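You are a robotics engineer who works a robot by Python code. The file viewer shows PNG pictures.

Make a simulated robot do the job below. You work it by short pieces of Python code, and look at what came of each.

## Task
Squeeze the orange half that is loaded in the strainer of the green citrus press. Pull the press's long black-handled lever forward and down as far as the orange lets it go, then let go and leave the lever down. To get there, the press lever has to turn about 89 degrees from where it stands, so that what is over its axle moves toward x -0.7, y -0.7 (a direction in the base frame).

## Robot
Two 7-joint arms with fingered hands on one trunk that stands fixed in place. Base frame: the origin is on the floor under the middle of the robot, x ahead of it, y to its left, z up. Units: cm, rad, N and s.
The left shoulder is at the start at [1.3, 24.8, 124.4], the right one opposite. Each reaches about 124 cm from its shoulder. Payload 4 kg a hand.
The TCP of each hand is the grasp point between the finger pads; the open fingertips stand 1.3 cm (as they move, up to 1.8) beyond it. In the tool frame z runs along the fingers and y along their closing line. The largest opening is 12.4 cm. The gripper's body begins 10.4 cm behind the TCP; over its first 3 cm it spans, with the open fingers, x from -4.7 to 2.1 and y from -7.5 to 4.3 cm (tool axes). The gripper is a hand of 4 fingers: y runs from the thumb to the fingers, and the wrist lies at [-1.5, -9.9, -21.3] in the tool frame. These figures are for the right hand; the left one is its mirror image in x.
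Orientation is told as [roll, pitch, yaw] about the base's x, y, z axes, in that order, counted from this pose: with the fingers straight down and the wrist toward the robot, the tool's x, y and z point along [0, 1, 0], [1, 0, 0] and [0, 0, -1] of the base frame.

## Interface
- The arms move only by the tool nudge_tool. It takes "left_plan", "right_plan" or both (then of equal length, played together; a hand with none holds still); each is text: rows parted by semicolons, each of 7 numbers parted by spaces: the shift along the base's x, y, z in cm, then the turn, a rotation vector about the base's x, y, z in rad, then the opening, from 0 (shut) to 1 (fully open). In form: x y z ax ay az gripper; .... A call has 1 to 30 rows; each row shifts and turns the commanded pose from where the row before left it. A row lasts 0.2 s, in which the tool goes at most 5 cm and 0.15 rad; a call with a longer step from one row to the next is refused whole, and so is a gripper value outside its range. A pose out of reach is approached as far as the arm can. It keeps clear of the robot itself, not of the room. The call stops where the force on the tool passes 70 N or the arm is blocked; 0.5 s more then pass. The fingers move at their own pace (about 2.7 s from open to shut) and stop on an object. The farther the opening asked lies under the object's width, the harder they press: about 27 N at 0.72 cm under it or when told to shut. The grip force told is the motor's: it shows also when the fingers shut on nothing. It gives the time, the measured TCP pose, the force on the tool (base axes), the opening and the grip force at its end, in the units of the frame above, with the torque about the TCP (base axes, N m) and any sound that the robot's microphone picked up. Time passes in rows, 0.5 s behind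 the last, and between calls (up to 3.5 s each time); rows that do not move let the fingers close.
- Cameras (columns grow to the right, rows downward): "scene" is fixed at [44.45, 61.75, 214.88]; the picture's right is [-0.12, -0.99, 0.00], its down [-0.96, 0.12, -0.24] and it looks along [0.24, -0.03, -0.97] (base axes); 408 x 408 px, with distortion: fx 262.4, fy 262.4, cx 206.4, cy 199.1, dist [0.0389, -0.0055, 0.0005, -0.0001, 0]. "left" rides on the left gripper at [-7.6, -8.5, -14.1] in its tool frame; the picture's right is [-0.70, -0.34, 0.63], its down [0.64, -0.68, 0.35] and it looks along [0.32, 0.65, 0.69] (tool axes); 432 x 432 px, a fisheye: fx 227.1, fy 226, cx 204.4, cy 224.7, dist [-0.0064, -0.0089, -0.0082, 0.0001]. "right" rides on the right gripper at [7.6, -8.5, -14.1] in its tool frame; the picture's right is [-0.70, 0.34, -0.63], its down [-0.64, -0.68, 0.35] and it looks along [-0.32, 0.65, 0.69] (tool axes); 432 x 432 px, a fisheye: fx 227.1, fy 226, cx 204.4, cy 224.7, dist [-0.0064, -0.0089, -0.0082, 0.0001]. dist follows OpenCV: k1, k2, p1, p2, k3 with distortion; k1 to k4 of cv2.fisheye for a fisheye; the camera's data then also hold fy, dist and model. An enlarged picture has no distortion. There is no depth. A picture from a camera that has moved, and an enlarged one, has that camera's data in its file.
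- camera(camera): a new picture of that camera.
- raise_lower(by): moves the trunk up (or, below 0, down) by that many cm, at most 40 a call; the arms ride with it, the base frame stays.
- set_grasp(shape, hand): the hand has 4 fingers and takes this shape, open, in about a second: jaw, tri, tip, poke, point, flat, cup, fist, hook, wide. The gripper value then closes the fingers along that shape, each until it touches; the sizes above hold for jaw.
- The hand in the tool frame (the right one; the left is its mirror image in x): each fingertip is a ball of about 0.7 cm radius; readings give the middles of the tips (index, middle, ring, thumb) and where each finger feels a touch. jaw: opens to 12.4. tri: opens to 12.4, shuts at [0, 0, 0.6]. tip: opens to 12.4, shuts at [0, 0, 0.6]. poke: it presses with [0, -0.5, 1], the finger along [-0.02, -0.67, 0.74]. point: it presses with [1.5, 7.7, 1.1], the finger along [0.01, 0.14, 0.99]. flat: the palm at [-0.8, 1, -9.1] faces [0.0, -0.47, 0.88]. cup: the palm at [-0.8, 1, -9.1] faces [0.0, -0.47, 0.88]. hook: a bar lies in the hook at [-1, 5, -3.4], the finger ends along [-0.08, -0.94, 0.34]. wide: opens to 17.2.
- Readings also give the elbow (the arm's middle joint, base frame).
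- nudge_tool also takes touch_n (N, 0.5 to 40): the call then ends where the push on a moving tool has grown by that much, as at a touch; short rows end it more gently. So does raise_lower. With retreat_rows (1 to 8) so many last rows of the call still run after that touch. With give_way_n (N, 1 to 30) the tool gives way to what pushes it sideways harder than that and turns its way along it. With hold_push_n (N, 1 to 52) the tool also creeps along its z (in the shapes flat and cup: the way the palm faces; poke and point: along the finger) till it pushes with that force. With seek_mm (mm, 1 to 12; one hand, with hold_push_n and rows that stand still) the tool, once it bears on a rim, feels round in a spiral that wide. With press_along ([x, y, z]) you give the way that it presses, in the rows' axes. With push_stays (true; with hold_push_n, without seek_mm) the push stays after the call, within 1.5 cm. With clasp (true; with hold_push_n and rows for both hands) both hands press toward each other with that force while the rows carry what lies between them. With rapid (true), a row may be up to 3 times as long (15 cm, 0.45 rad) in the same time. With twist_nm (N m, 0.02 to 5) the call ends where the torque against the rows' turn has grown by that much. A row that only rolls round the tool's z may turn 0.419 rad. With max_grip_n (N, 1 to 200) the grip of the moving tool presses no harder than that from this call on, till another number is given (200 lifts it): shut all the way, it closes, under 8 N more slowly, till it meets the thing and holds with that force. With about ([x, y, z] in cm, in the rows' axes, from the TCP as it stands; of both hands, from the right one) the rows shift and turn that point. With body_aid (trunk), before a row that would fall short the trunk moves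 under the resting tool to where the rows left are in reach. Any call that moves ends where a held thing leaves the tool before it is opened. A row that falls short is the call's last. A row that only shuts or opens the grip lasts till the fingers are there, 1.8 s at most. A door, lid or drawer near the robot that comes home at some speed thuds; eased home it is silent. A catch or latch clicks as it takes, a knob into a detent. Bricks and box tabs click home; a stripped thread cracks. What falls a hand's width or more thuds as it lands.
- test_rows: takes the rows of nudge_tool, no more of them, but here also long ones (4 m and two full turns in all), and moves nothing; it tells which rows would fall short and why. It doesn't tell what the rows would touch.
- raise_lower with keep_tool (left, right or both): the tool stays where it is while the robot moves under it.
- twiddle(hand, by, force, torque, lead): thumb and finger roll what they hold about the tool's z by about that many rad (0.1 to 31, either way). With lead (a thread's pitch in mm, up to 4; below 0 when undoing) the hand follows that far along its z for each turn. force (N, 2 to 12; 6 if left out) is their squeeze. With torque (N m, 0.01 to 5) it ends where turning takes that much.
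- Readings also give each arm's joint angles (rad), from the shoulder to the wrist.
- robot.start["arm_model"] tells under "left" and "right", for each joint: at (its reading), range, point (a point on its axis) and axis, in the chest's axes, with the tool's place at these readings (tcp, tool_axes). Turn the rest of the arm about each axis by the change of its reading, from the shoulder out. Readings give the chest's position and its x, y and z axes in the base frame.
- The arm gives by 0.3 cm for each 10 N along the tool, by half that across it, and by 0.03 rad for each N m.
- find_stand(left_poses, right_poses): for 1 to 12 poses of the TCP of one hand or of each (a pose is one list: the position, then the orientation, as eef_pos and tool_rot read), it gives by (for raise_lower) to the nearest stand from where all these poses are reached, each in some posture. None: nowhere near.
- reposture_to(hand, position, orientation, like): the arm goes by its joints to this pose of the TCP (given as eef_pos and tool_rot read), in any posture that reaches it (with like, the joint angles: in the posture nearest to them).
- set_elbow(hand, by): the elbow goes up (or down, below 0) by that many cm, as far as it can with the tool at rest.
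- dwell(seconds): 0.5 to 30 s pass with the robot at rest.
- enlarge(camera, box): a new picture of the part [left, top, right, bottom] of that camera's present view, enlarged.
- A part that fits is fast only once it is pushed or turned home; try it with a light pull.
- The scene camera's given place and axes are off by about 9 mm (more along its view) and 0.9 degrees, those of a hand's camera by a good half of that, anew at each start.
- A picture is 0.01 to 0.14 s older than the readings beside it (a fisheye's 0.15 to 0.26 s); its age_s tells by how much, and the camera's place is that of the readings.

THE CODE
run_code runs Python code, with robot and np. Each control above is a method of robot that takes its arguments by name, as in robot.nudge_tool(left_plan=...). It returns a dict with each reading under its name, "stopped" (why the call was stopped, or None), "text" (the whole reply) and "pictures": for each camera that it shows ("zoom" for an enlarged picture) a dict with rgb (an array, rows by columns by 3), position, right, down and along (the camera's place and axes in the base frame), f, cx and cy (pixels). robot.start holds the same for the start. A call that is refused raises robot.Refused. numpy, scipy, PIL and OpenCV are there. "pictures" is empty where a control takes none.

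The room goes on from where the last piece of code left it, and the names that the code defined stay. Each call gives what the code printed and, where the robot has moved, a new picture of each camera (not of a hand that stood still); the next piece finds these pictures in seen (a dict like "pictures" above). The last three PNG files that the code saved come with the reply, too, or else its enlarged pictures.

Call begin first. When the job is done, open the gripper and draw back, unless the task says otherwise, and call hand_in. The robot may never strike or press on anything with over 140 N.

Request:
begin()

```text
The code runs in /workdir/runs/start0.
clock: 0.0
left_eef_pos: [42.83, 46.71, 138.01]
left_tool_rot: [-0.001, 0.001, 0.003]
left_contact_force: [0.3, -0.6, -0.6]
left_ft_torque: [0.01, 0.01, 0.0]
left_width: 12.35
left_grasp_force: 0.1
left_shape: jaw
left_fingertips: [[-0.85, 6.9, 0.42], [0.88, 6.87, 0.55], [2.59, 7.08, -0.06], [0.0, -6.93, 0.14]]
left_joint angles: [0.333, 1.768, 0.438, 2.19, 1.778, -1.546, 0.689]
left_elbow: [0.5, 75.75, 136.72]
right_eef_pos: [62.29, 11.05, 137.77]
right_tool_rot: [0.0, 0.001, 0.001]
right_contact_force: [1.2, 0.8, 0.1]
right_ft_torque: [0.0, -0.02, 0.0]
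right_width: 12.4
right_grasp_force: 0.0
right_shape: jaw
right_fingertips: [[0.82, 6.89, 0.48], [-0.9, 6.91, 0.52], [-2.54, 7.0, 0.02], [0.01, -6.91, 0.11]]
right_joint angles: [2.155, 0.321, -1.525, 1.735, -1.641, 1.6, -1.73]
right_elbow: [43.83, -37.6, 151.7]
trunk travel left (down, up): [-40.0, 7.8]
chest position: [-2.39, 0.51, 124.36]
chest axes: [[0.9998, -0.0001, -0.0189], [0.0, 1.0, -0.0036], [0.0189, 0.0036, 0.9998]]
at 0 s; pictures: scene, right, left
```

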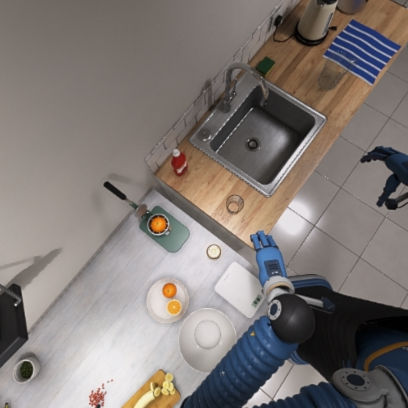

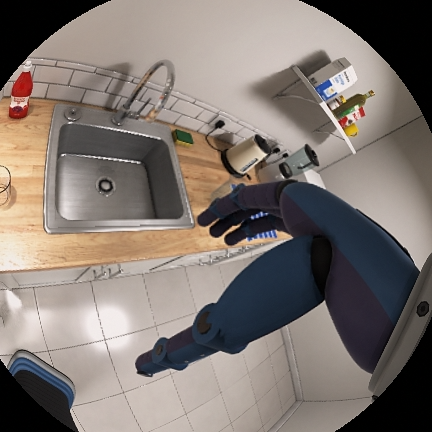

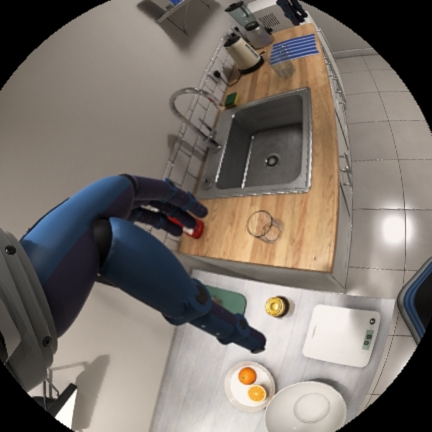

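```python
print(robot.start.keys())
for k,v in robot.start['pictures'].items():
    print(k,{a:b for a,b in v.items() if a!='rgb'})
print(robot.start['arm_model'])
z=robot.enlarge(camera='scene',box=[95,165,205,275])
print({a:b for a,b in z['pictures']['zoom'].items() if a!='rgb'}, z['pictures']['zoom']['rgb'].shape)
```

```text
dict_keys(['stopped', 'text', 'clock', 'left_eef_pos', 'left_tool_rot', 'left_contact_force', 'left_ft_torque', 'left_width', 'left_grasp_force', 'left_shape', 'left_fingertips', 'left_joint angles', 'left_elbow', 'right_eef_pos', 'right_tool_rot', 'right_contact_force', 'right_ft_torque', 'right_width', 'right_grasp_force', 'right_shape', 'right_fingertips', 'right_joint angles', 'right_elbow', 'trunk travel left (down, up)', 'chest position', 'chest axes', 'pictures', 'arm_model'])
scene {'position': array([ 44.45,  61.75, 214.88]), 'right': array([-0.1242, -0.9923,  0.    ]), 'down': array([-0.964 ,  0.1206, -0.237 ]), 'along': array([ 0.2352, -0.0294, -0.9715]), 'f': 262.4, 'cx': 206.4, 'cy': 199.1, 'fy': 262.4, 'dist': array([ 0.0389, -0.0055,  0.0005, -0.0001,  0.    ]), 'model': 'radial', 'age_s': 0.034}
right {'position': array([ 53.88,  18.76, 151.92]), 'right': array([ 0.3369, -0.6962,  0.6339]), 'down': array([-0.6813, -0.6449, -0.3463]), 'along': array([ 0.6499, -0.3152, -0.6916]), 'f': 227.1, 'cx': 204.4, 'cy': 224.7, 'fy': 226.0, 'dist': array([-0.0064, -0.0089, -0.0082,  0.0001]), 'model': 'fisheye', 'age_s': 0.18}
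left {'position': array([ 34.45,  39.1 , 152.19]), 'right': array([-0.3364, -0.6969, -0.6333]), 'down': array([-0.6822,  0.644 , -0.3463]), 'along': array([ 0.6492,  0.3155, -0.6921]), 'f': 227.1, 'cx': 204.4, 'cy': 224.7, 'fy': 226.0, 'dist': array([-0.0064, -0.0089, -0.0082,  0.0001]), 'model': 'fisheye', 'age_s': 0.227}
{'left': {'at': [0.33301, 1.76732, 0.4379, 2.19039, 1.77884, -1.54584, 0.68975], 'range': [[-1.15192, 2.96706], [-0.40143, 2.56563], [-2.56563, 2.56563], [0.03491, 2.51327], [-2.86234, 2.86234], [-2.00713, 2.00713], [-3.00197, 3.00197]], 'point': [[3.61, 15.83, 0.26], [3.61, 24.36, 0.29], [2.61, 39.65, 3.22], [2.88, 75.01, 12.58], [13.77, 67.94, 21.58], [34.06, 47.1, 36.38], [37.46, 47.12, 32.05]], 'axis': [[0.0001, -1.0, -0.0036], [0.9441, -0.0011, 0.3298], [0.0645, -0.9801, -0.1879], [0.6933, 0.1794, -0.698], [-0.6218, 0.6385, -0.4535], [-0.4997, -0.7693, -0.3981], [-0.6184, -0.005, 0.7859]], 'slides': [False, False, False, False, False, False, False], 'tcp': [44.41, 45.73, 15.26], 'tool_axes': [[-0.0005, 1.0, 0.006], [0.9998, 0.0003, 0.0209], [0.0209, 0.006, -0.9998]]}, 'right': {'at': [2.15566, 0.32132, -1.52577, 1.73433, -1.64113, 1.60064, -1.72962], 'range': [[-1.15192, 2.96706], [-0.40143, 2.56563], [-2.56563, 2.56563], [0.03491, 2.51327], [-2.86234, 2.86234], [-2.00713, 2.00713], [-3.00197, 3.00197]], 'point': [[3.62, -16.72, 0.14], [3.62, -25.25, 0.11], [15.93, -30.21, 8.3], [45.54, -38.31, 28.2], [50.16, -23.75, 32.18], [53.61, 8.44, 36.34], [57.01, 8.47, 32.02]], 'axis': [[0.0001, -1.0, -0.0036], [0.5546, 0.003, -0.8321], [0.7896, -0.3177, 0.525], [-0.5658, -0.0457, 0.8232], [0.1058, 0.9862, 0.1274], [-0.776, 0.162, -0.6096], [0.6184, 0.0049, -0.7858]], 'slides': [False, False, False, False, False, False, False], 'tcp': [63.96, 10.08, 15.24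], 'tool_axes': [[0.0001, 1.0, 0.0063], [0.9998, -0.0002, 0.0209], [0.0209, 0.0063, -0.9998]]}}
{'position': array([ 44.45,  61.75, 214.88]), 'right': array([-0.1242, -0.9923,  0.    ]), 'down': array([-0.964 ,  0.1206, -0.237 ]), 'along': array([ 0.2352, -0.0294, -0.9715]), 'f': 975.7, 'cx': 412.1, 'cy': 126.7, 'age_s': 0.034} (408, 408, 3)
at 0 s; pictures: 002_zoom.png
```

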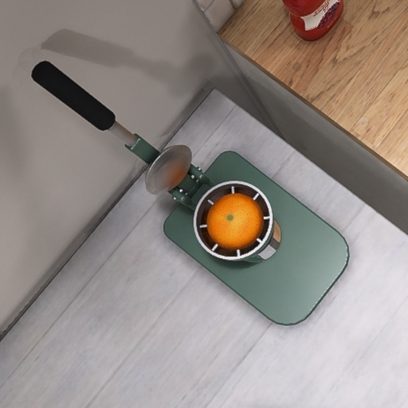

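```python
import cv2
from PIL import Image
from scipy.spatial.transform import Rotation as Rot
from scipy.optimize import least_squares
np.set_printoptions(precision=2,suppress=True)
def ray(p,u,v):
    m=p.get('model',None); fx=p['f']; fy=p.get('fy',fx)
    K=np.array([[fx,0,p['cx']],[0,fy,p['cy']],[0,0,1.]])
    pt=np.array([[[u,v]]],float)
    if m=='fisheye':
        x=(u-p['cx'])/fx; y=(v-p['cy'])/fy; rd=np.hypot(x,y); k=p['dist']; th=rd
        for i in range(30):
            th=rd/(1+k[0]*th**2+k[1]*th**4+k[2]*th**6+k[3]*th**8)
        d=np.array([x/rd*np.sin(th),y/rd*np.sin(th),np.cos(th)])
    elif m=='radial':
        q=cv2.undistortPoints(pt,K,np.array(p['dist']))[0,0]; d=np.array([q[0],q[1],1])
    else:
        d=np.array([(u-p['cx'])/fx,(v-p['cy'])/fy,1])
    w=d[0]*p['right']+d[1]*p['down']+d[2]*p['along']
    return np.array(p['position'],float),w/np.linalg.norm(w)
def proj(p,X):
    X=np.array(X,float)-p['position']; d=np.array([X@p['right'],X@p['down'],X@p['along']])
    m=p.get('model',None); fx=p['f']; fy=p.get('fy',fx)
    if m=='fisheye':
        r=np.hypot(d[0],d[1]); th=np.arctan2(r,d[2]); k=p['dist']
        rd=th*(1+k[0]*th**2+k[1]*th**4+k[2]*th**6+k[3]*th**8)
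        return np.array([p['cx']+fx*rd*d[0]/r,p['cy']+fy*rd*d[1]/r])
    x,y=d[0]/d[2],d[1]/d[2]
    if m=='radial':
        k1,k2,p1,p2,k3=p['dist']; r2=x*x+y*y; s=1+k1*r2+k2*r2*r2+k3*r2**3
        x,y=x*s+2*p1*x*y+p2*(r2+2*x*x),y*s+p1*(r2+2*y*y)+2*p2*x*y
    return np.array([p['cx']+fx*x,p['cy']+fy*y])
def tri(obs):
    A=np.zeros((3,3));b=np.zeros(3);rs=[ray(p,u,v) for p,u,v in obs]
    for o,d in rs:
        M=np.eye(3)-np.outer(d,d);A+=M;b+=M@o
    X=np.linalg.solve(A,b)
    return X,[float(np.linalg.norm(np.cross(X-o,d)).round(2)) for o,d in rs]
def atz(p,u,v,z):
    o,d=ray(p,u,v); return o+d*(z-o[2])/d[2]
def save(p,name,s=2.5):
    im=Image.fromarray(p['rgb']); im.resize((int(im.width*s),int(im.height*s)),Image.LANCZOS).save(name)
S0=robot.start['pictures']
save(S0['scene'],'a.png'); save(S0['left'],'b.png')
Z0=z['pictures']['zoom']
print(ray(Z0,234,221), ray(Z0,42,72), ray(Z0,105,120))
```

```text
(array([ 44.45,  61.75, 214.88]), array([ 0.16,  0.16, -0.97])) (array([ 44.45,  61.75, 214.88]), array([ 0.31,  0.32, -0.89])) (array([ 44.45,  61.75, 214.88]), array([ 0.27,  0.27, -0.93]))
at 0 s; pictures: a.png, b.png
```

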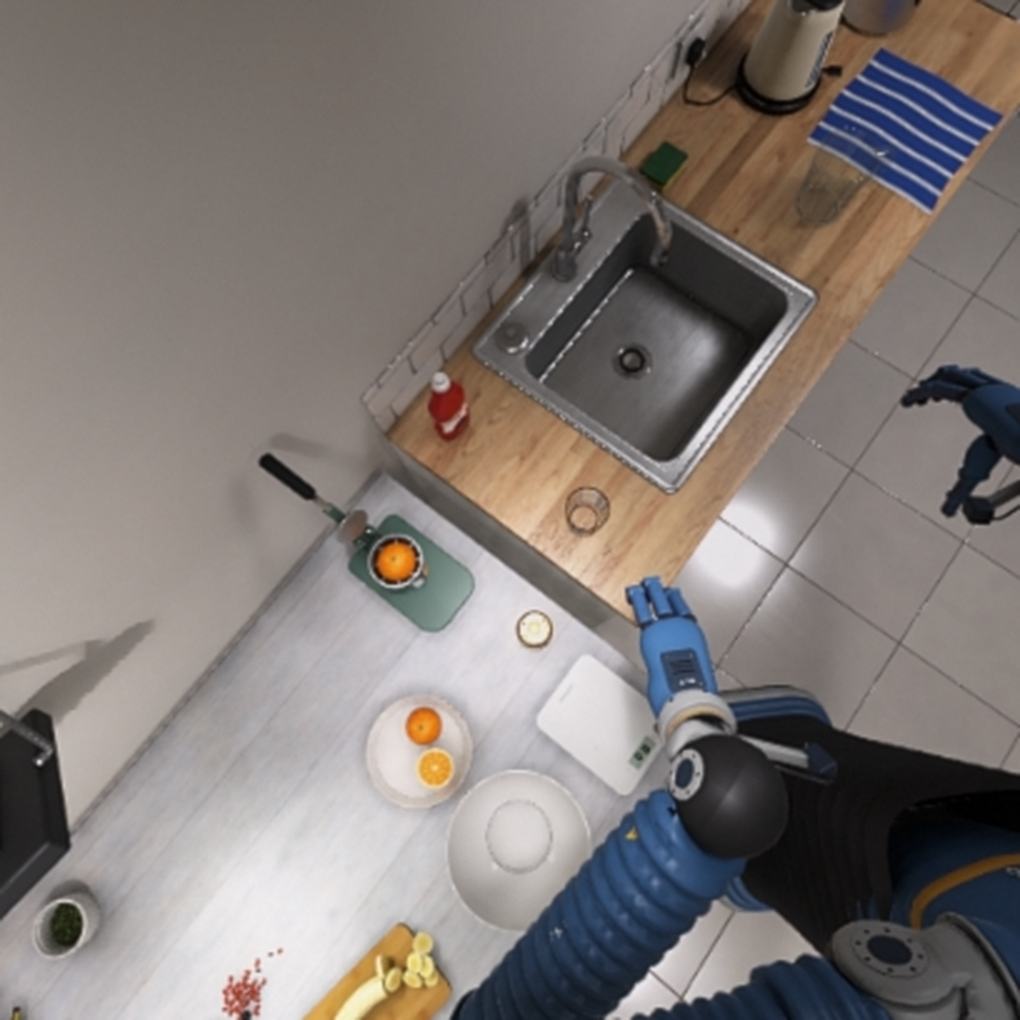

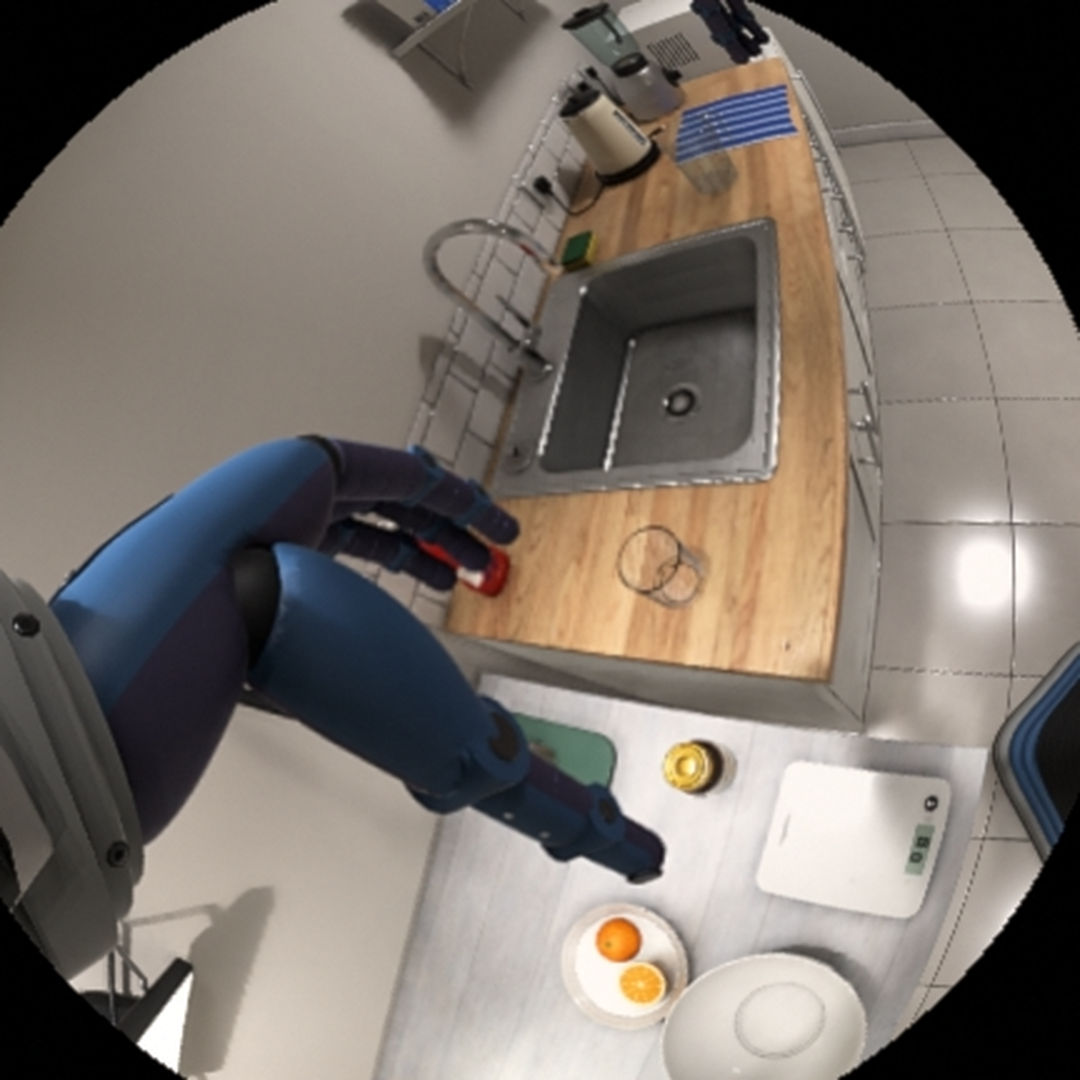

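```python
sc,lf=S0['scene'],S0['left']
def T(a,b): return tri([(sc,a[0]/2.5,a[1]/2.5),(lf,b[0]/2.5,b[1]/2.5)])
for n,a,b in [('orange',(424,725),(618,938)),('half',(435,768),(642,984)),('jar',(535,629),(688,767)),('drain',(631,360),(679,402)),('corner white',(385,471),(484,674)),('wood corner',(386,438),(446,630)),('sink corner',(672,490),(773,478)),('scale',(643,751),(919,850)),('bowl',(519,835),(779,1020))]:
    print(n,T(a,b))
for zz in (85,90,95,100,105): print(zz,atz(Z0,234,221,zz),atz(Z0,42,72,zz+20))
```

```text
orange (array([35.26, 80.24, 84.53]), [0.66, 0.66])
half (array([27.88, 78.68, 86.46]), [0.71, 0.71])
jar (array([49.15, 57.68, 94.22]), [0.08, 0.08])
drain (array([105.84,  28.9 ,  77.72]), [1.1, 1.1])
corner white (array([85.31, 84.59, 82.31]), [0.49, 0.49])
wood corner (array([89.14, 81.9 , 92.49]), [0.09, 0.09])
sink corner (array([71.22, 29.53, 93.63]), [1.12, 1.12])
scale (array([27.03, 41.84, 93.76]), [0.6, 0.6])
bowl (array([15.07, 65.11, 85.01]), [1.02, 1.02])
85 [65.96 83.09 85.  ] [ 83.02 100.77 105.  ]
90 [65.13 82.27 90.  ] [ 81.27  98.99 110.  ]
95 [64.31 81.45 95.  ] [ 79.51  97.21 115.  ]
100 [ 63.48  80.63 100.  ] [ 77.76  95.44 120.  ]
105 [ 62.65  79.8  105.  ] [ 76.    93.66 125.  ]
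at 0 s; pictures: none, as the robot has not moved
```

```python
def rows(n,d=(0,0,0),r=(0,0,0),g=1):
    return ['%.4f %.4f %.4f %.5f %.5f %.5f %.3f'%(*(np.array(d)/n),*(np.array(r)/n),g)]*n
def plan(*a): return '; '.join(sum(a,[]))
print(robot.test_rows(left_plan=plan(rows(8,(0,0,4),(0,0,1.0))))['text'])
print(robot.test_rows(right_plan=plan(rows(12,(0,0,4),(0,0,1.6))))['text'])
```

```text
every row is in reach
left fingertips at the last pose, as now bent (base frame): [[47.1, 51.9, 141.7], [45.7, 52.9, 141.7], [44.3, 53.9, 142.2], [39.0, 40.8, 142.1]]
right hand would fall short: row 10, 11, 12 (row 10: joint 7 at its end (1 is at the shoulder); short by 0.3 cm and 0.07 rad; another posture of the arm reaches the last pose; with body_aid the robot looks for a place from which the rows are in reach)
right fingertips at the last pose, as now bent (base frame): [[61.2, 17.8, 141.5], [62.9, 17.8, 141.5], [64.6, 18.0, 142.0], [62.4, 4.0, 141.9]]
at 0 s; pictures: scene
```

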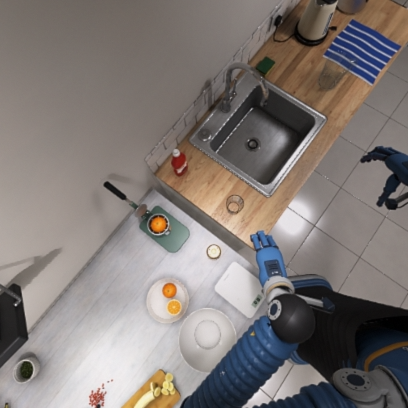

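```python
r=robot.nudge_tool(left_plan=plan(rows(10,(0,0,2),(0,0,1.1))),right_plan=plan(rows(10,(0,0,0),(0,0,1.1))))
print(r['text'])
```

```text
clock: 3.3
left_eef_pos: [42.66, 46.52, 140.34]
left_tool_rot: [-0.002, 0.0, 1.099]
left_contact_force: [-0.1, -0.7, 0.8]
left_ft_torque: [-0.01, 0.02, 0.04]
left_width: 12.35
left_grasp_force: 0.0
left_shape: jaw
left_fingertips: [[-0.85, 6.9, 0.42], [0.88, 6.87, 0.55], [2.59, 7.08, -0.06], [0.0, -6.93, 0.14]]
left_joint angles: [0.237, 2.199, 0.354, 2.175, 1.768, -1.749, 1.698]
left_elbow: [-2.41, 66.01, 156.29]
right_eef_pos: [62.21, 10.79, 138.01]
right_tool_rot: [-0.003, 0.002, 1.099]
right_contact_force: [0.2, 0.7, 0.0]
right_ft_torque: [0.0, -0.03, -0.01]
right_width: 12.4
right_grasp_force: 0.0
right_shape: jaw
right_fingertips: [[0.82, 6.89, 0.48], [-0.9, 6.91, 0.52], [-2.54, 7.0, 0.02], [0.01, -6.91, 0.11]]
right_joint angles: [1.922, 0.405, -1.285, 1.684, -1.379, 1.312, -2.857]
right_elbow: [47.8, -42.34, 141.6]
left joints allow a turn about the tool's z of: [4.189, -1.571]
right joints allow a turn about the tool's z of: [3.316, 0.0]
trunk travel left (down, up): [-40.0, 7.8]
chest position: [-2.23, 0.29, 124.29]
chest axes: [[0.9998, 0.0, -0.0188], [0.0, 1.0, -0.0021], [0.0188, 0.0021, 0.9998]]
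at 3 s; pictures: scene, right, left
```

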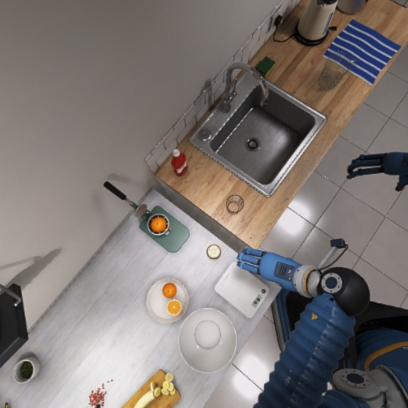

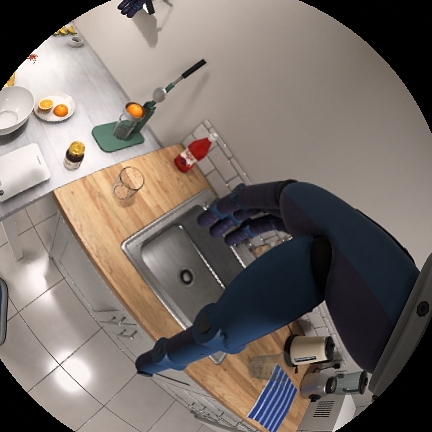

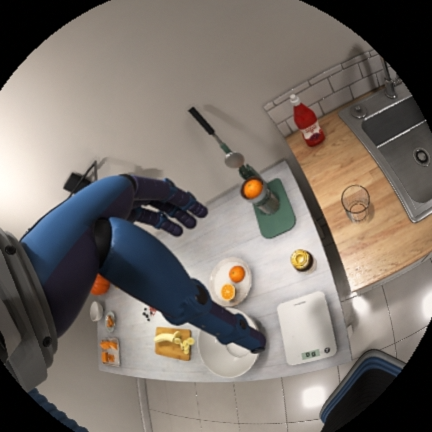

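```python
ZL=robot.enlarge(camera='left',box=[175,95,315,245])['pictures']['zoom']
ZR=robot.enlarge(camera='right',box=[85,45,215,165])['pictures']['zoom']
ZS=robot.enlarge(camera='scene',box=[95,165,205,275])['pictures']['zoom']
save(ZL,'a.png',2);save(ZR,'b.png',2);save(ZS,'c.png',2)
for p in (ZL,ZR): print({a:b for a,b in p.items() if a!='rgb'},p['rgb'].shape)
```

```text
{'position': array([ 45.65,  35.53, 154.45]), 'right': array([ 0.47, -0.62, -0.63]), 'down': array([-0.88, -0.31, -0.35]), 'along': array([ 0.01,  0.72, -0.69]), 'f': 525.7, 'cx': 93.2, 'cy': 380.0, 'age_s': 0.201} (432, 432, 3)
{'position': array([ 51.54,   6.82, 152.23]), 'right': array([ 0.77, -0.02,  0.63]), 'down': array([ 0.26, -0.9 , -0.34]), 'along': array([ 0.58,  0.43, -0.69]), 'f': 452.0, 'cx': 385.4, 'cy': 554.3, 'age_s': 0.188} (432, 432, 3)
at 3 s; pictures: a.png, b.png, c.png
```

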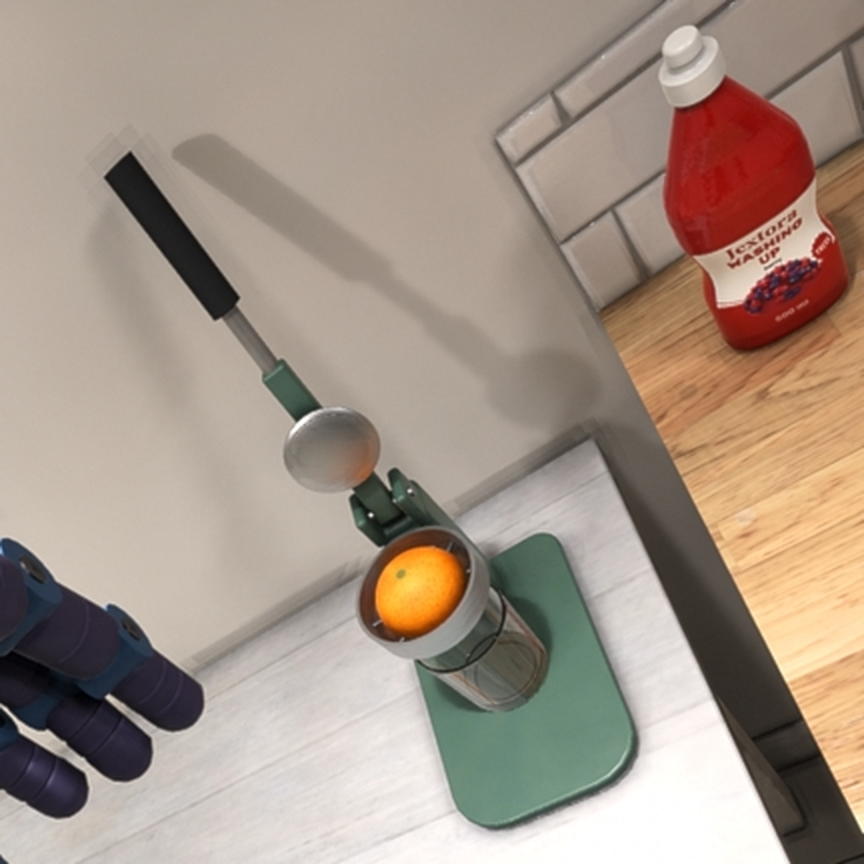

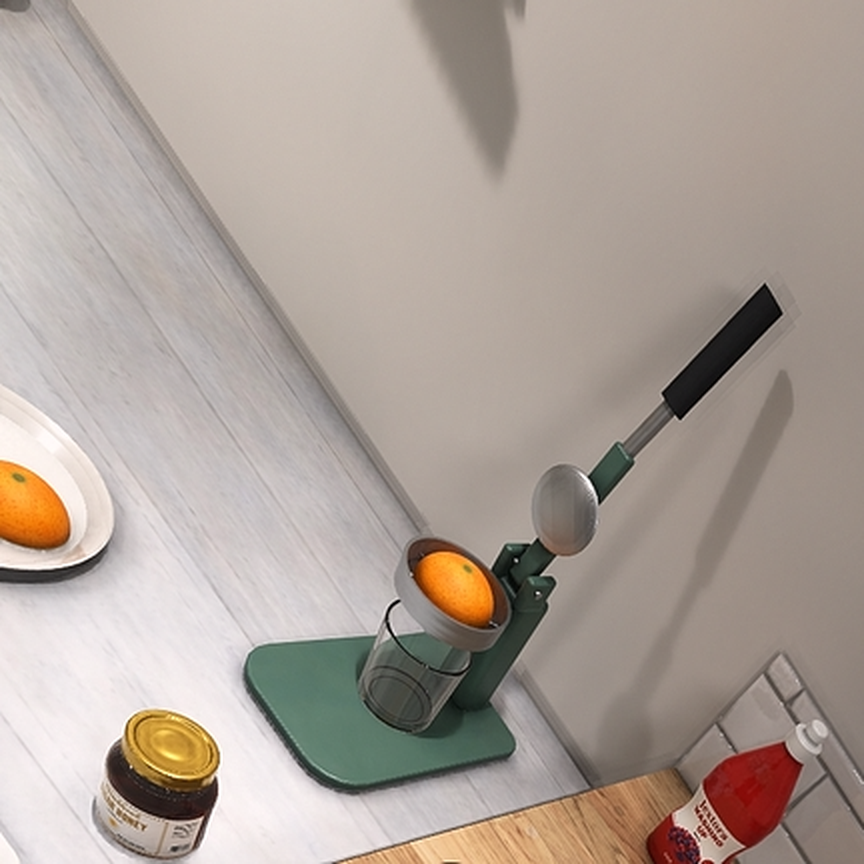

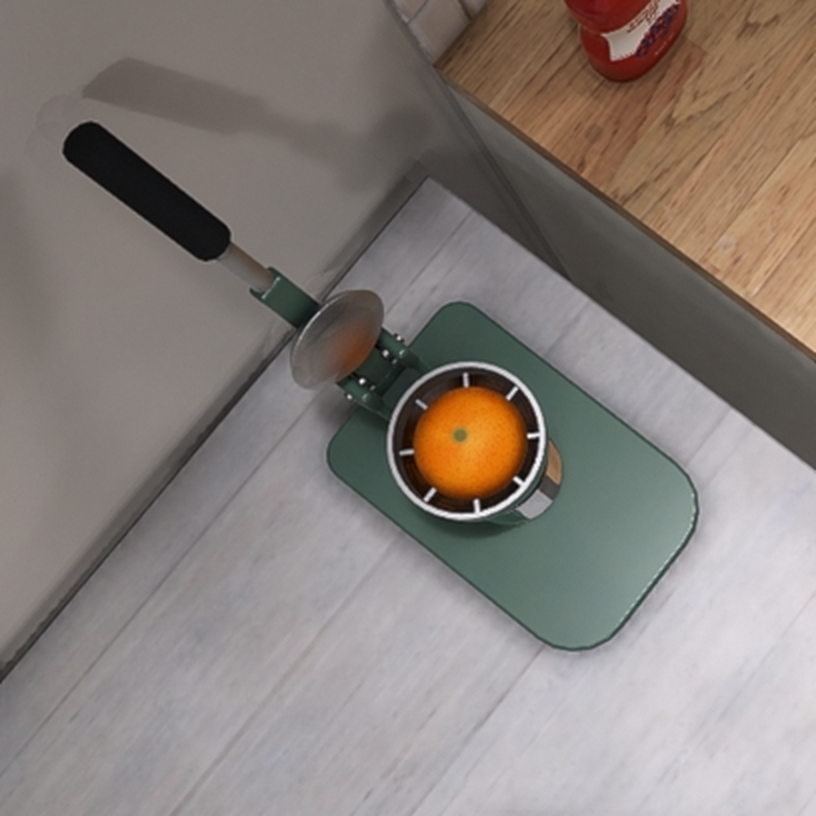

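```python
def T3(l,r,s):
    o=[(p,a[0]/2,a[1]/2) for p,a in ((ZL,l),(ZR,r),(ZS,s)) if a is not None]
    return tri(o)
P={}
for n,l,r,s in [('top',(118,165),(774,299),(84,141)),('hbot',(229,308),(672,408),(214,245)),('green top',(275,370),(624,451),(264,284)),('dome',(332,449),(565,509),(337,339)),('stem',(401,574),(468,568),(460,435)),('axleR',(410,491),(538,594),(399,338)),('bottle cap',(683,42),(817,731),None),('corner',(590,436),None,(429,178)),('base fr',(632,765),(340,787),(695,492)),('base fl',(478,822),(250,655),(575,648)),('base br',(553,535),(514,745),(462,302)),('tile',(497,135),(781,653),None)]:
    P[n],e=T3(l,r,s);print(n,P[n],e, T3(l,r,None) if r else '')
```

```text
top [ 75.64  93.45 125.97] [0.51, 0.48, 0.22] (array([ 76.44,  95.79, 125.08]), [0.39, 0.39])
hbot [ 72.82  90.35 116.3 ] [0.69, 0.57, 0.15] (array([ 73.8 ,  92.94, 114.92]), [0.51, 0.51])
green top [ 71.44  89.08 111.74] [0.73, 0.71, 0.13] (array([ 72.03,  90.89, 110.65]), [0.66, 0.66])
dome [ 69.32  86.71 105.98] [0.9, 0.8, 0.15] (array([ 70.11,  89.16, 104.24]), [0.75, 0.75])
stem [64.09 81.31 99.8 ] [1.04, 0.84, 0.24] (array([64.88, 84.18, 97.31]), [0.79, 0.79])
axleR [70.46 84.65 99.11] [1.06, 0.9, 0.25] (array([71.62, 88.02, 96.3 ]), [0.79, 0.79])
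bottle cap [ 92.9   72.21 111.03] [0.74, 0.74] (array([ 92.9 ,  72.21, 111.03]), [0.74, 0.74])
corner [84.52 84.19 85.42] [0.03, 0.03] 
base fr [61.06 68.97 82.05] [1.11, 0.76, 0.45] (array([61.82, 72.15, 77.58]), [0.51, 0.51])
base fl [52.07 77.7  82.86] [1.21, 0.84, 0.4] (array([52.36, 79.43, 80.78]), [0.96, 0.96])
base br [76.   83.29 83.1 ] [1.17, 1.03, 0.27] (array([77.16, 86.05, 80.1 ]), [0.96, 0.96])
tile [ 92.55  86.29 106.91] [0.75, 0.75] (array([ 92.55,  86.29, 106.91]), [0.75, 0.75])
at 3 s; pictures: none, as the robot has not moved
```

```python
V1={'L':seen['left'] if 'left' in seen else r['pictures']['left'],'R':r['pictures']['right'],'S':r['pictures']['scene']}
p=plan(rows(8,(17,10,-8),(0,0,0)))
print(robot.test_rows(left_plan=p)['text'])
r=robot.nudge_tool(left_plan=p)
print(r['text'])
V2=r['pictures']['left']
print(proj(V2,P['top']),proj(V2,P['base fl']),proj(V2,P['base br']))
```

```text
Traceback (most recent call last):
  File "code8", line 2, in <module>
    V1={'L':seen['left'] if 'left' in seen else r['pictures']['left'],'R':r['pictures']['right'],'S':r['pictures']['scene']}
                                                                          ~^^^^^^^^^^^^
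TypeError: tuple indices must be integers or slices, not str
at 3 s; pictures: none, as the robot has not moved
```

```python
V1={k:robot.camera(camera=k)['pictures'][k] for k in ('left','right','scene')}
p=plan(rows(8,(17,10,-8),(0,0,0)))
print(robot.test_rows(left_plan=p)['text'])
R=robot.nudge_tool(left_plan=p)
print(R['text'])
V2=R['pictures']['left']
print(proj(V2,P['top']),proj(V2,P['base fl']),proj(V2,P['base br']))
```

```text
every row is in reach
left fingertips at the last pose, as now bent (base frame): [[63.5, 62.4, 131.7], [62.0, 63.1, 131.7], [60.5, 64.0, 132.2], [56.5, 50.4, 132.1]]
clock: 5.5
left_eef_pos: [59.77, 56.45, 132.31]
left_tool_rot: [0.0, 0.002, 1.099]
left_contact_force: [-0.1, -0.2, 0.6]
left_ft_torque: [-0.03, 0.02, 0.01]
left_width: 12.36
left_grasp_force: 0.0
left_shape: jaw
left_fingertips: [[-0.85, 6.9, 0.42], [0.88, 6.87, 0.55], [2.59, 7.08, -0.06], [0.0, -6.93, 0.14]]
left_joint angles: [-0.108, 2.201, 0.311, 1.902, 1.559, -1.499, 1.597]
left_elbow: [8.66, 65.93, 155.4]
right_eef_pos: [62.2, 10.84, 138.01]
right_tool_rot: [-0.003, 0.004, 1.099]
right_contact_force: [0.8, 0.5, 0.3]
right_ft_torque: [0.0, 0.0, 0.01]
right_width: 12.4
right_grasp_force: 0.0
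right_shape: jaw
right_fingertips: [[0.82, 6.89, 0.48], [-0.9, 6.91, 0.52], [-2.54, 7.0, 0.02], [0.01, -6.91, 0.11]]
right_joint angles: [1.923, 0.407, -1.285, 1.688, -1.379, 1.312, -2.854]
right_elbow: [47.27, -42.13, 141.53]
left joints allow a turn about the tool's z of: [4.189, -1.745]
trunk travel left (down, up): [-40.0, 7.8]
chest position: [-2.19, 0.35, 124.27]
chest axes: [[0.9998, 0.0, -0.0198], [0.0, 1.0, -0.0029], [0.0198, 0.0029, 0.9998]]
Traceback (most recent call last):
  File "code9", line 7, in <module>
    V2=R['pictures']['left']
       ~~~~~~~~~~~~~^^^^^^^^
KeyError: 'left'
at 5 s; pictures: scene, left
```

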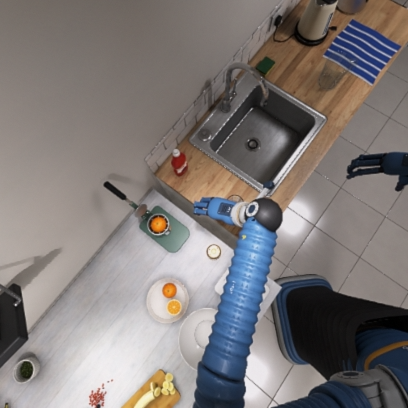

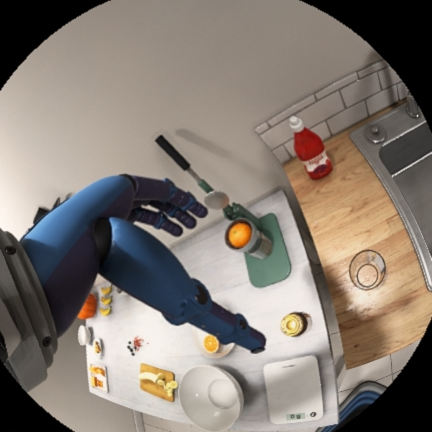

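```python
V2=seen['left']
Z2=robot.enlarge(camera='left',box=[145,105,335,295])['pictures']['zoom']
save(Z2,'a.png',2)
p=plan(rows(10,(-30,12,0),(0,0,-0.45)))
t=robot.test_rows(left_plan=p)['text'];print(t)
R=robot.nudge_tool(left_plan=p)
print(R['text'])
V3=robot.camera(camera='left')['pictures']['left']
print(proj(V3,P['top']),proj(V3,P['base fl']),proj(V3,P['base br']))
```

```text
every row is in reach
left fingertips at the last pose, as now bent (base frame): [[35.6, 72.1, 131.7], [34.6, 73.5, 131.7], [33.7, 74.9, 132.2], [24.2, 64.4, 132.1]]
clock: 8.0
left_eef_pos: [29.69, 68.34, 132.14]
left_tool_rot: [-0.007, -0.001, 0.649]
left_contact_force: [-0.3, 0.1, 0.1]
left_ft_torque: [-0.02, 0.03, 0.01]
left_width: 12.36
left_grasp_force: 0.1
left_shape: jaw
left_fingertips: [[-0.85, 6.9, 0.42], [0.88, 6.87, 0.55], [2.59, 7.08, -0.06], [0.0, -6.93, 0.14]]
left_joint angles: [1.166, 2.238, -0.677, 2.197, 1.662, -1.374, 0.787]
left_elbow: [-25.32, 67.24, 139.35]
right_eef_pos: [62.18, 10.94, 138.09]
right_tool_rot: [-0.003, 0.002, 1.099]
right_contact_force: [0.2, -0.7, 0.8]
right_ft_torque: [0.01, 0.01, 0.0]
right_width: 12.4
right_grasp_force: 0.0
right_shape: jaw
right_fingertips: [[0.82, 6.89, 0.48], [-0.9, 6.91, 0.52], [-2.54, 7.0, 0.02], [0.01, -6.91, 0.11]]
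right_joint angles: [1.92, 0.407, -1.285, 1.682, -1.379, 1.312, -2.861]
right_elbow: [47.23, -42.06, 141.49]
left joints allow a turn about the tool's z of: [3.491, -2.443]
trunk travel left (down, up): [-40.0, 7.8]
chest position: [-2.66, 0.46, 124.27]
chest axes: [[0.9999, -0.0004, -0.0171], [0.0003, 1.0, -0.0033], [0.0172, 0.0033, 0.9998]]
[177.7   96.87] [297.8  229.29] [281.71 168.11]
at 8 s; pictures: scene, left, a.png
```

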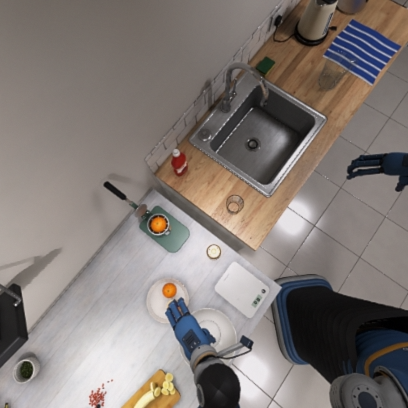

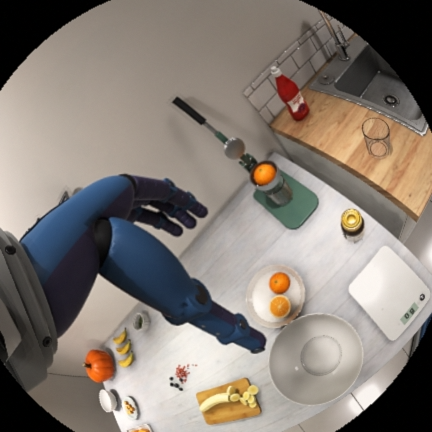

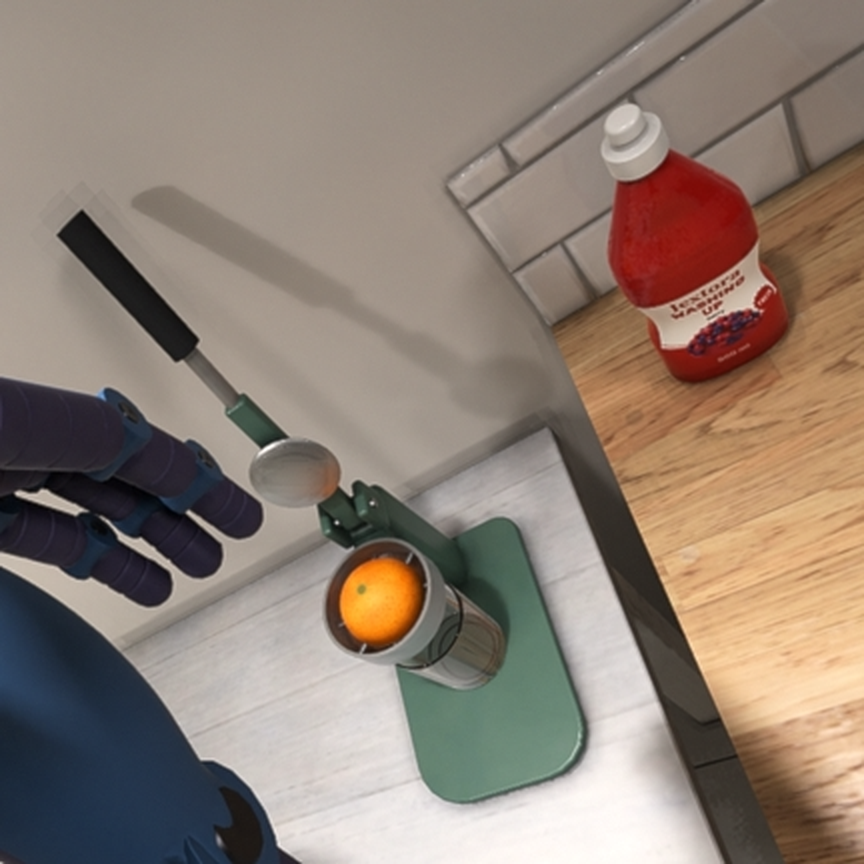

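```python
Z3=robot.enlarge(camera='left',box=[160,60,335,235])['pictures']['zoom']
save(Z3,'a.png',2)
```

```text
at 8 s; pictures: a.png
```

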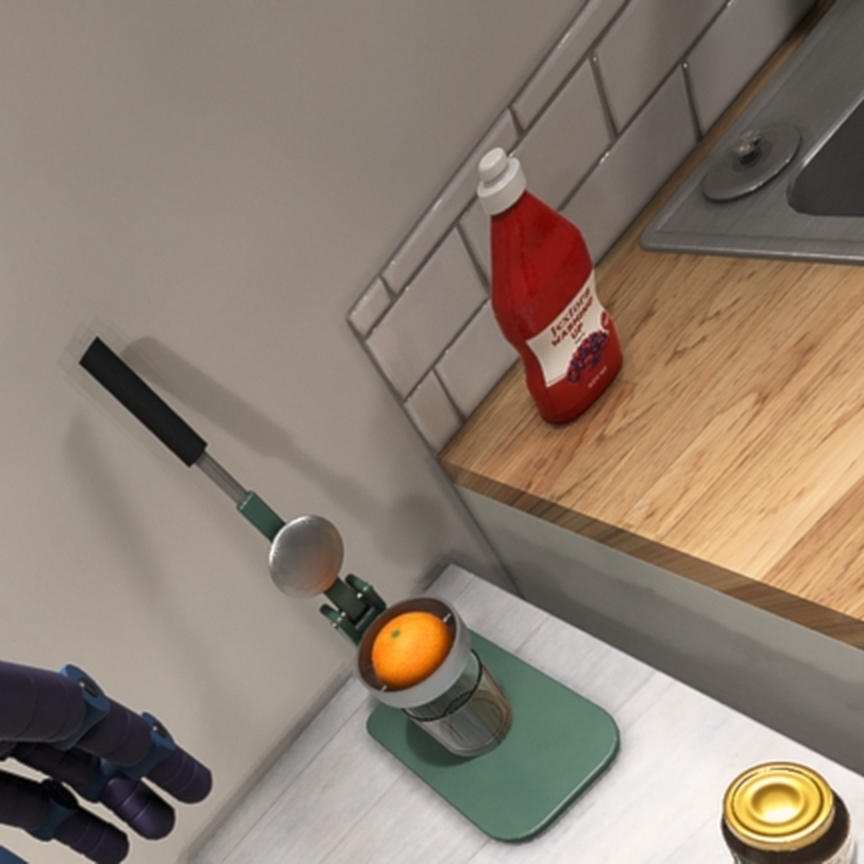

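```python
views={'L1':(ZL,'l'),'L2':(Z2,'l'),'L3':(Z3,'l'),'R':(ZR,'r'),'S':(ZS,'s')}
OBS={
'top':{'L1':(118,165),'L2':(71,223),'L3':(89,349),'R':(774,299),'S':(82,139)},
'hbot':{'L1':(229,308),'L2':(187,351),'L3':(198,455),'R':(672,408),'S':(213,243)},
'gtop':{'L1':(275,370),'L2':(236,405),'L3':(247,501),'R':(624,451),'S':(265,283)},
'dome':{'L1':(332,449),'L2':(295,472),'L3':(306,556),'R':(565,509),'S':(337,339)},
'stem':{'L1':(401,574),'L2':(361,590),'L3':(396,634),'R':(468,568),'S':(460,435)},
'axleR':{'L1':(410,491),'L2':(371,504),'R':(538,594),'S':(399,338)},
'cap':{'L1':(682,41),'L2':(623,119),'L3':(493,161),'R':(819,729)},
'corner':{'L1':(590,436),'L2':(548,427),'L3':(452,564),'S':(429,178)},
'tile':{'L1':(497,135),'L2':(447,182),'L3':(348,317),'R':(781,653)},
'wood':{'L1':(600,312),'L2':(552,327),'L3':(440,457),'R':(674,768),'S':(438,67)},
'tile2':{'L1':(552,93),'L2':(499,144),'L3':(381,275)},
}
def corr(p,c):
    M=np.stack([p['right'],p['down'],p['along']],1)
    M2=M@Rot.from_rotvec(c[:3]).as_matrix()
    q=dict(p);q['right'],q['down'],q['along']=M2.T;q['position']=p['position']+M@c[3:];return q
names=list(OBS)
def fit(OBS,views):
    names=list(OBS)
    X0=[tri([(views[v][0],a[0]/2,a[1]/2) for v,a in OBS[n].items()])[0] for n in names]
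    def f(x):
        C={'l':x[:6],'r':x[6:12],'s':x[12:18]};X=x[18:].reshape(-1,3);res=[]
        vv={v:corr(p,C[c]) for v,(p,c) in views.items()}
        for i,n in enumerate(names):
            for v,a in OBS[n].items(): res+=list((proj(vv[v],X[i])-np.array(a)/2)/1.0)
        res+=list(x[:3]/.007)+list(x[3:6]/.35)+list(x[6:9]/.007)+list(x[9:12]/.35)+list(x[12:15]/.012)+list(x[15:18]/.8)
        return np.array(res)
    s=least_squares(f,np.r_[np.zeros(18),np.ravel(X0)],loss='soft_l1')
    cov=np.linalg.inv(s.jac.T@s.jac);sd=np.sqrt(np.diag(cov))[18:].reshape(-1,3)
    print('rms',np.sqrt(np.mean(s.fun**2)),'\n',s.x[:18].reshape(3,6)*[57,57,57,1,1,1])
    P=dict(zip(names,s.x[18:].reshape(-1,3)))
    for i,n in enumerate(names): print(n,P[n],sd[i],'w=%.1f a=%.1f'%((P[n][0]+P[n][1])*.7071,(P[n][0]-P[n][1])*.7071))
    return P,{'l':s.x[:6],'r':s.x[6:12],'s':s.x[12:18]}
P,C=fit(OBS,views)
zs=corr(ZS,C['s'])
zt=P['corner'][2]
print('table edge',atz(zs,429/2,178/2,zt),atz(zs,0,682/2,zt))
e1=[atz(zs,u/2,v/2,zt+1.2) for u,v in ((480,310),(680,465))];e2=[atz(zs,u/2,v/2,zt+1.2) for u,v in ((337,474),(548,640))]
for e in (e1,e2): d=e[1]-e[0];print(e,np.degrees(np.arctan2(d[1],d[0])))
```

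```text
rms 0.5427532813040936 
 [[-0.27  0.06  0.85 -0.17  0.62 -0.44]
 [-0.    0.2   0.02  0.02 -0.09  0.3 ]
 [ 0.17 -0.96  0.09 -0.01  0.42  0.24]]
top [ 76.4   95.51 124.81] [0.24 0.23 0.5 ] w=121.6 a=-13.5
hbot [ 73.51  92.54 114.79] [0.24 0.21 0.51] w=117.4 a=-13.5
gtop [ 72.13  91.22 110.02] [0.25 0.22 0.52] w=115.5 a=-13.5
dome [ 69.98  88.97 103.99] [0.26 0.22 0.53] w=112.4 a=-13.4
stem [64.54 83.56 97.46] [0.27 0.25 0.53] w=104.7 a=-13.4
axleR [71.11 86.94 96.8 ] [0.28 0.27 0.58] w=111.8 a=-11.2
cap [ 92.06  71.11 111.49] [0.3  0.26 0.51] w=115.4 a=14.8
corner [87.21 87.94 77.79] [0.4  0.31 0.79] w=123.8 a=-0.5
tile [ 91.96  85.27 107.08] [0.31 0.29 0.56] w=125.3 a=4.7
wood [91.47 84.63 89.09] [0.33 0.28 0.64] w=124.5 a=4.8
tile2 [ 94.44  82.22 107.34] [0.37 0.31 0.57] w=124.9 a=8.6
table edge [87.2  87.96 77.79] [ 54.86 120.07  77.79]
[array([76.59, 84.83, 78.99]), array([63.8 , 71.82, 78.99])] -134.51956452056595
[array([66.15, 95.71, 78.99]), array([52.97, 82.04, 78.99])] -133.92550505846296
at 8 s; pictures: none, as the robot has not moved
```

```python
W=np.array([.70711,.70711,0]);A=np.array([.70711,-.70711,0]);Zv=np.array([0,0,1.])
R0=np.array([[0,1,0],[1,0,0],[0,0,-1.]]).T
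def RM(rpy): return Rot.from_euler('xyz',rpy).as_matrix()@R0
def RPY(M): return Rot.from_matrix(M@R0.T).as_euler('xyz')
def B(w,a,z): return w*W+a*A+z*Zv
def WAZ(p): p=np.array(p);return np.array([p@W,p@A,p[2]])
def ori(phi):
    f=np.radians(phi);z=np.sin(f)*W-np.cos(f)*Zv;y=-A;return np.stack([np.cross(y,z),y,z],1)
def state():
    global R
    R=robot.dwell(seconds=0.5);return R
def pose(R,h='left'): return np.array(R[h+'_eef_pos']),RM(R[h+'_tool_rot'])
def seg(p0,M0,p1,M1,g,step=3.,rs=.1,n=None):
    d=p1-p0;rv=Rot.from_matrix(M1@M0.T).as_rotvec()
    if n is None: n=max(1,int(np.ceil(max(np.linalg.norm(d)/step,np.linalg.norm(rv)/rs))))
    return rows(n,d,rv,g)
AX=B(111.5,-13.5,96.8)
G0=P['hbot']+0.6*(P['top']-P['hbot'])
def arc(dth,p=None):
    p=G0 if p is None else p
    return AX+Rot.from_rotvec(A*np.radians(dth)).apply(p-AX)
print('G0',G0,WAZ(G0),[WAZ(arc(t)) for t in (45,70,89)])
p0,M0=pose(R)
for f0,f1 in ((45,95),(60,90),(70,80)):
    M=ori(f0);pre=G0-10*M[:,2]
    L=seg(p0,M0,pre,M,.6,n=10)+seg(pre,M,G0,M,.6,n=2)
    for i in range(9):
        L+=seg(arc(i*10),ori(f0+(f1-f0)*i/9),arc(i*10+10),ori(f0+(f1-f0)*(i+1)/9),.6,n=1)
    print(f0,f1,robot.test_rows(left_plan=plan(L))['text'])
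```

```text
G0 [ 75.25  94.32 120.8 ] [119.9  -13.49 120.8 ] [array([100.47, -13.49, 119.72]), array([ 91.82, -13.49, 112.91]), array([ 87.65, -13.49, 105.62])]
45 95 every row is in reach
left fingertips at the last pose, as now bent (base frame): [[47.8, 76.8, 106.1], [47.9, 76.9, 104.4], [47.5, 76.7, 102.7], [57.3, 66.8, 105.3]]
60 90 every row is in reach
left fingertips at the last pose, as now bent (base frame): [[47.7, 76.9, 106.1], [47.7, 76.9, 104.4], [47.3, 76.6, 102.7], [57.2, 66.9, 105.3]]
70 80 every row is in reach
left fingertips at the last pose, as now bent (base frame): [[47.8, 76.9, 106.0], [47.6, 76.7, 104.3], [47.0, 76.2, 102.7], [57.2, 66.8, 105.3]]
at 8 s; pictures: scene
```

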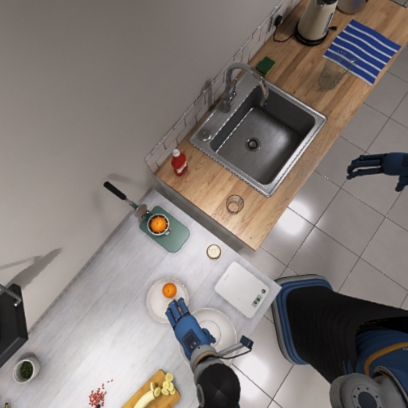

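```python
p0,M0=pose(R)
M=ori(55);pre=G0-14*M[:,2]
L=seg(p0,M0,pre,M,.65,n=24)
print(robot.test_rows(left_plan=plan(L))['text'])
R=robot.nudge_tool(left_plan=plan(L));print(R['text'])
```

```text
every row is in reach
left fingertips at the last pose, as now bent (base frame): [[62.8, 91.8, 129.2], [62.1, 91.1, 127.8], [61.1, 90.2, 126.7], [72.0, 81.5, 128.8]]
clock: 13.9
left_eef_pos: [67.08, 86.56, 128.94]
left_tool_rot: [-0.947, 0.002, 2.354]
left_contact_force: [0.0, -1.3, 0.5]
left_ft_torque: [0.03, 0.0, -0.01]
left_width: 7.96
left_grasp_force: 0.0
left_shape: jaw
left_fingertips: [[-0.81, 4.73, 0.57], [0.82, 4.68, 0.52], [2.49, 4.71, -0.02], [-0.03, -4.74, 0.42]]
left_joint angles: [1.033, 1.22, -0.497, 1.627, 0.154, -1.983, 2.314]
left_elbow: [19.42, 72.95, 116.25]
right_eef_pos: [62.38, 10.81, 138.03]
right_tool_rot: [-0.003, 0.004, 1.099]
right_contact_force: [0.0, 0.4, -0.2]
right_ft_torque: [-0.05, 0.01, -0.01]
right_width: 12.4
right_grasp_force: 0.1
right_shape: jaw
right_fingertips: [[0.82, 6.89, 0.48], [-0.9, 6.91, 0.52], [-2.54, 7.0, 0.02], [0.01, -6.91, 0.11]]
right_joint angles: [1.927, 0.407, -1.279, 1.686, -1.375, 1.318, -2.855]
right_elbow: [47.5, -41.96, 141.23]
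left joints allow a turn about the tool's z of: [6.283, -0.524]
trunk travel left (down, up): [-40.0, 7.8]
chest position: [-2.12, 0.46, 123.79]
chest axes: [[0.9998, -0.0002, -0.0221], [0.0001, 1.0, -0.0037], [0.0221, 0.0037, 0.9997]]
at 14 s; pictures: scene, left
```

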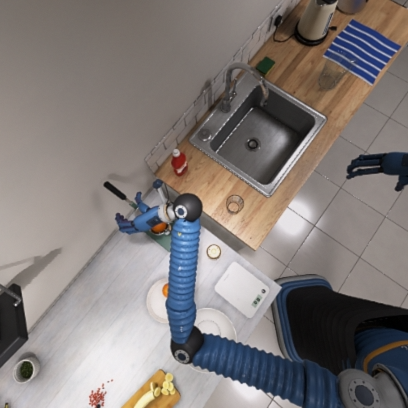

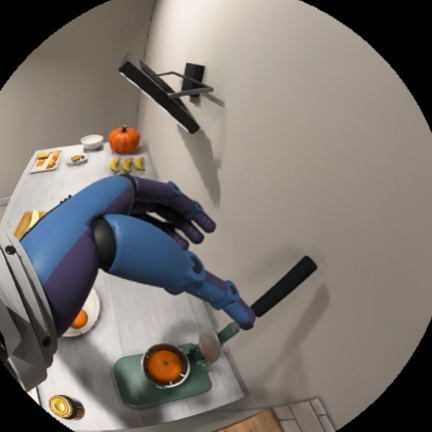

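```python
Z4=robot.enlarge(camera='left',box=[130,235,340,425])['pictures']['zoom']
save(Z4,'a.png',2)
z4=corr(Z4,C['l'])
for n in ('top','hbot','gtop','dome','stem','axleR','corner'): print(n,2*proj(z4,P[n]))
Z4b=robot.enlarge(camera='left',box=[170,315,250,395])['pictures']['zoom']
save(Z4b,'b.png',2)
Z4s=robot.enlarge(camera='scene',box=[95,165,205,275])['pictures']['zoom']
save(Z4s,'c.png',2)
```

```text
top [519.48  77.3 ]
hbot [379.77 195.02]
gtop [328.56 236.97]
dome [265.15 287.27]
stem [147.56 354.55]
axleR [249.68 355.04]
corner [374.61 487.13]
at 14 s; pictures: a.png, b.png, c.png
```

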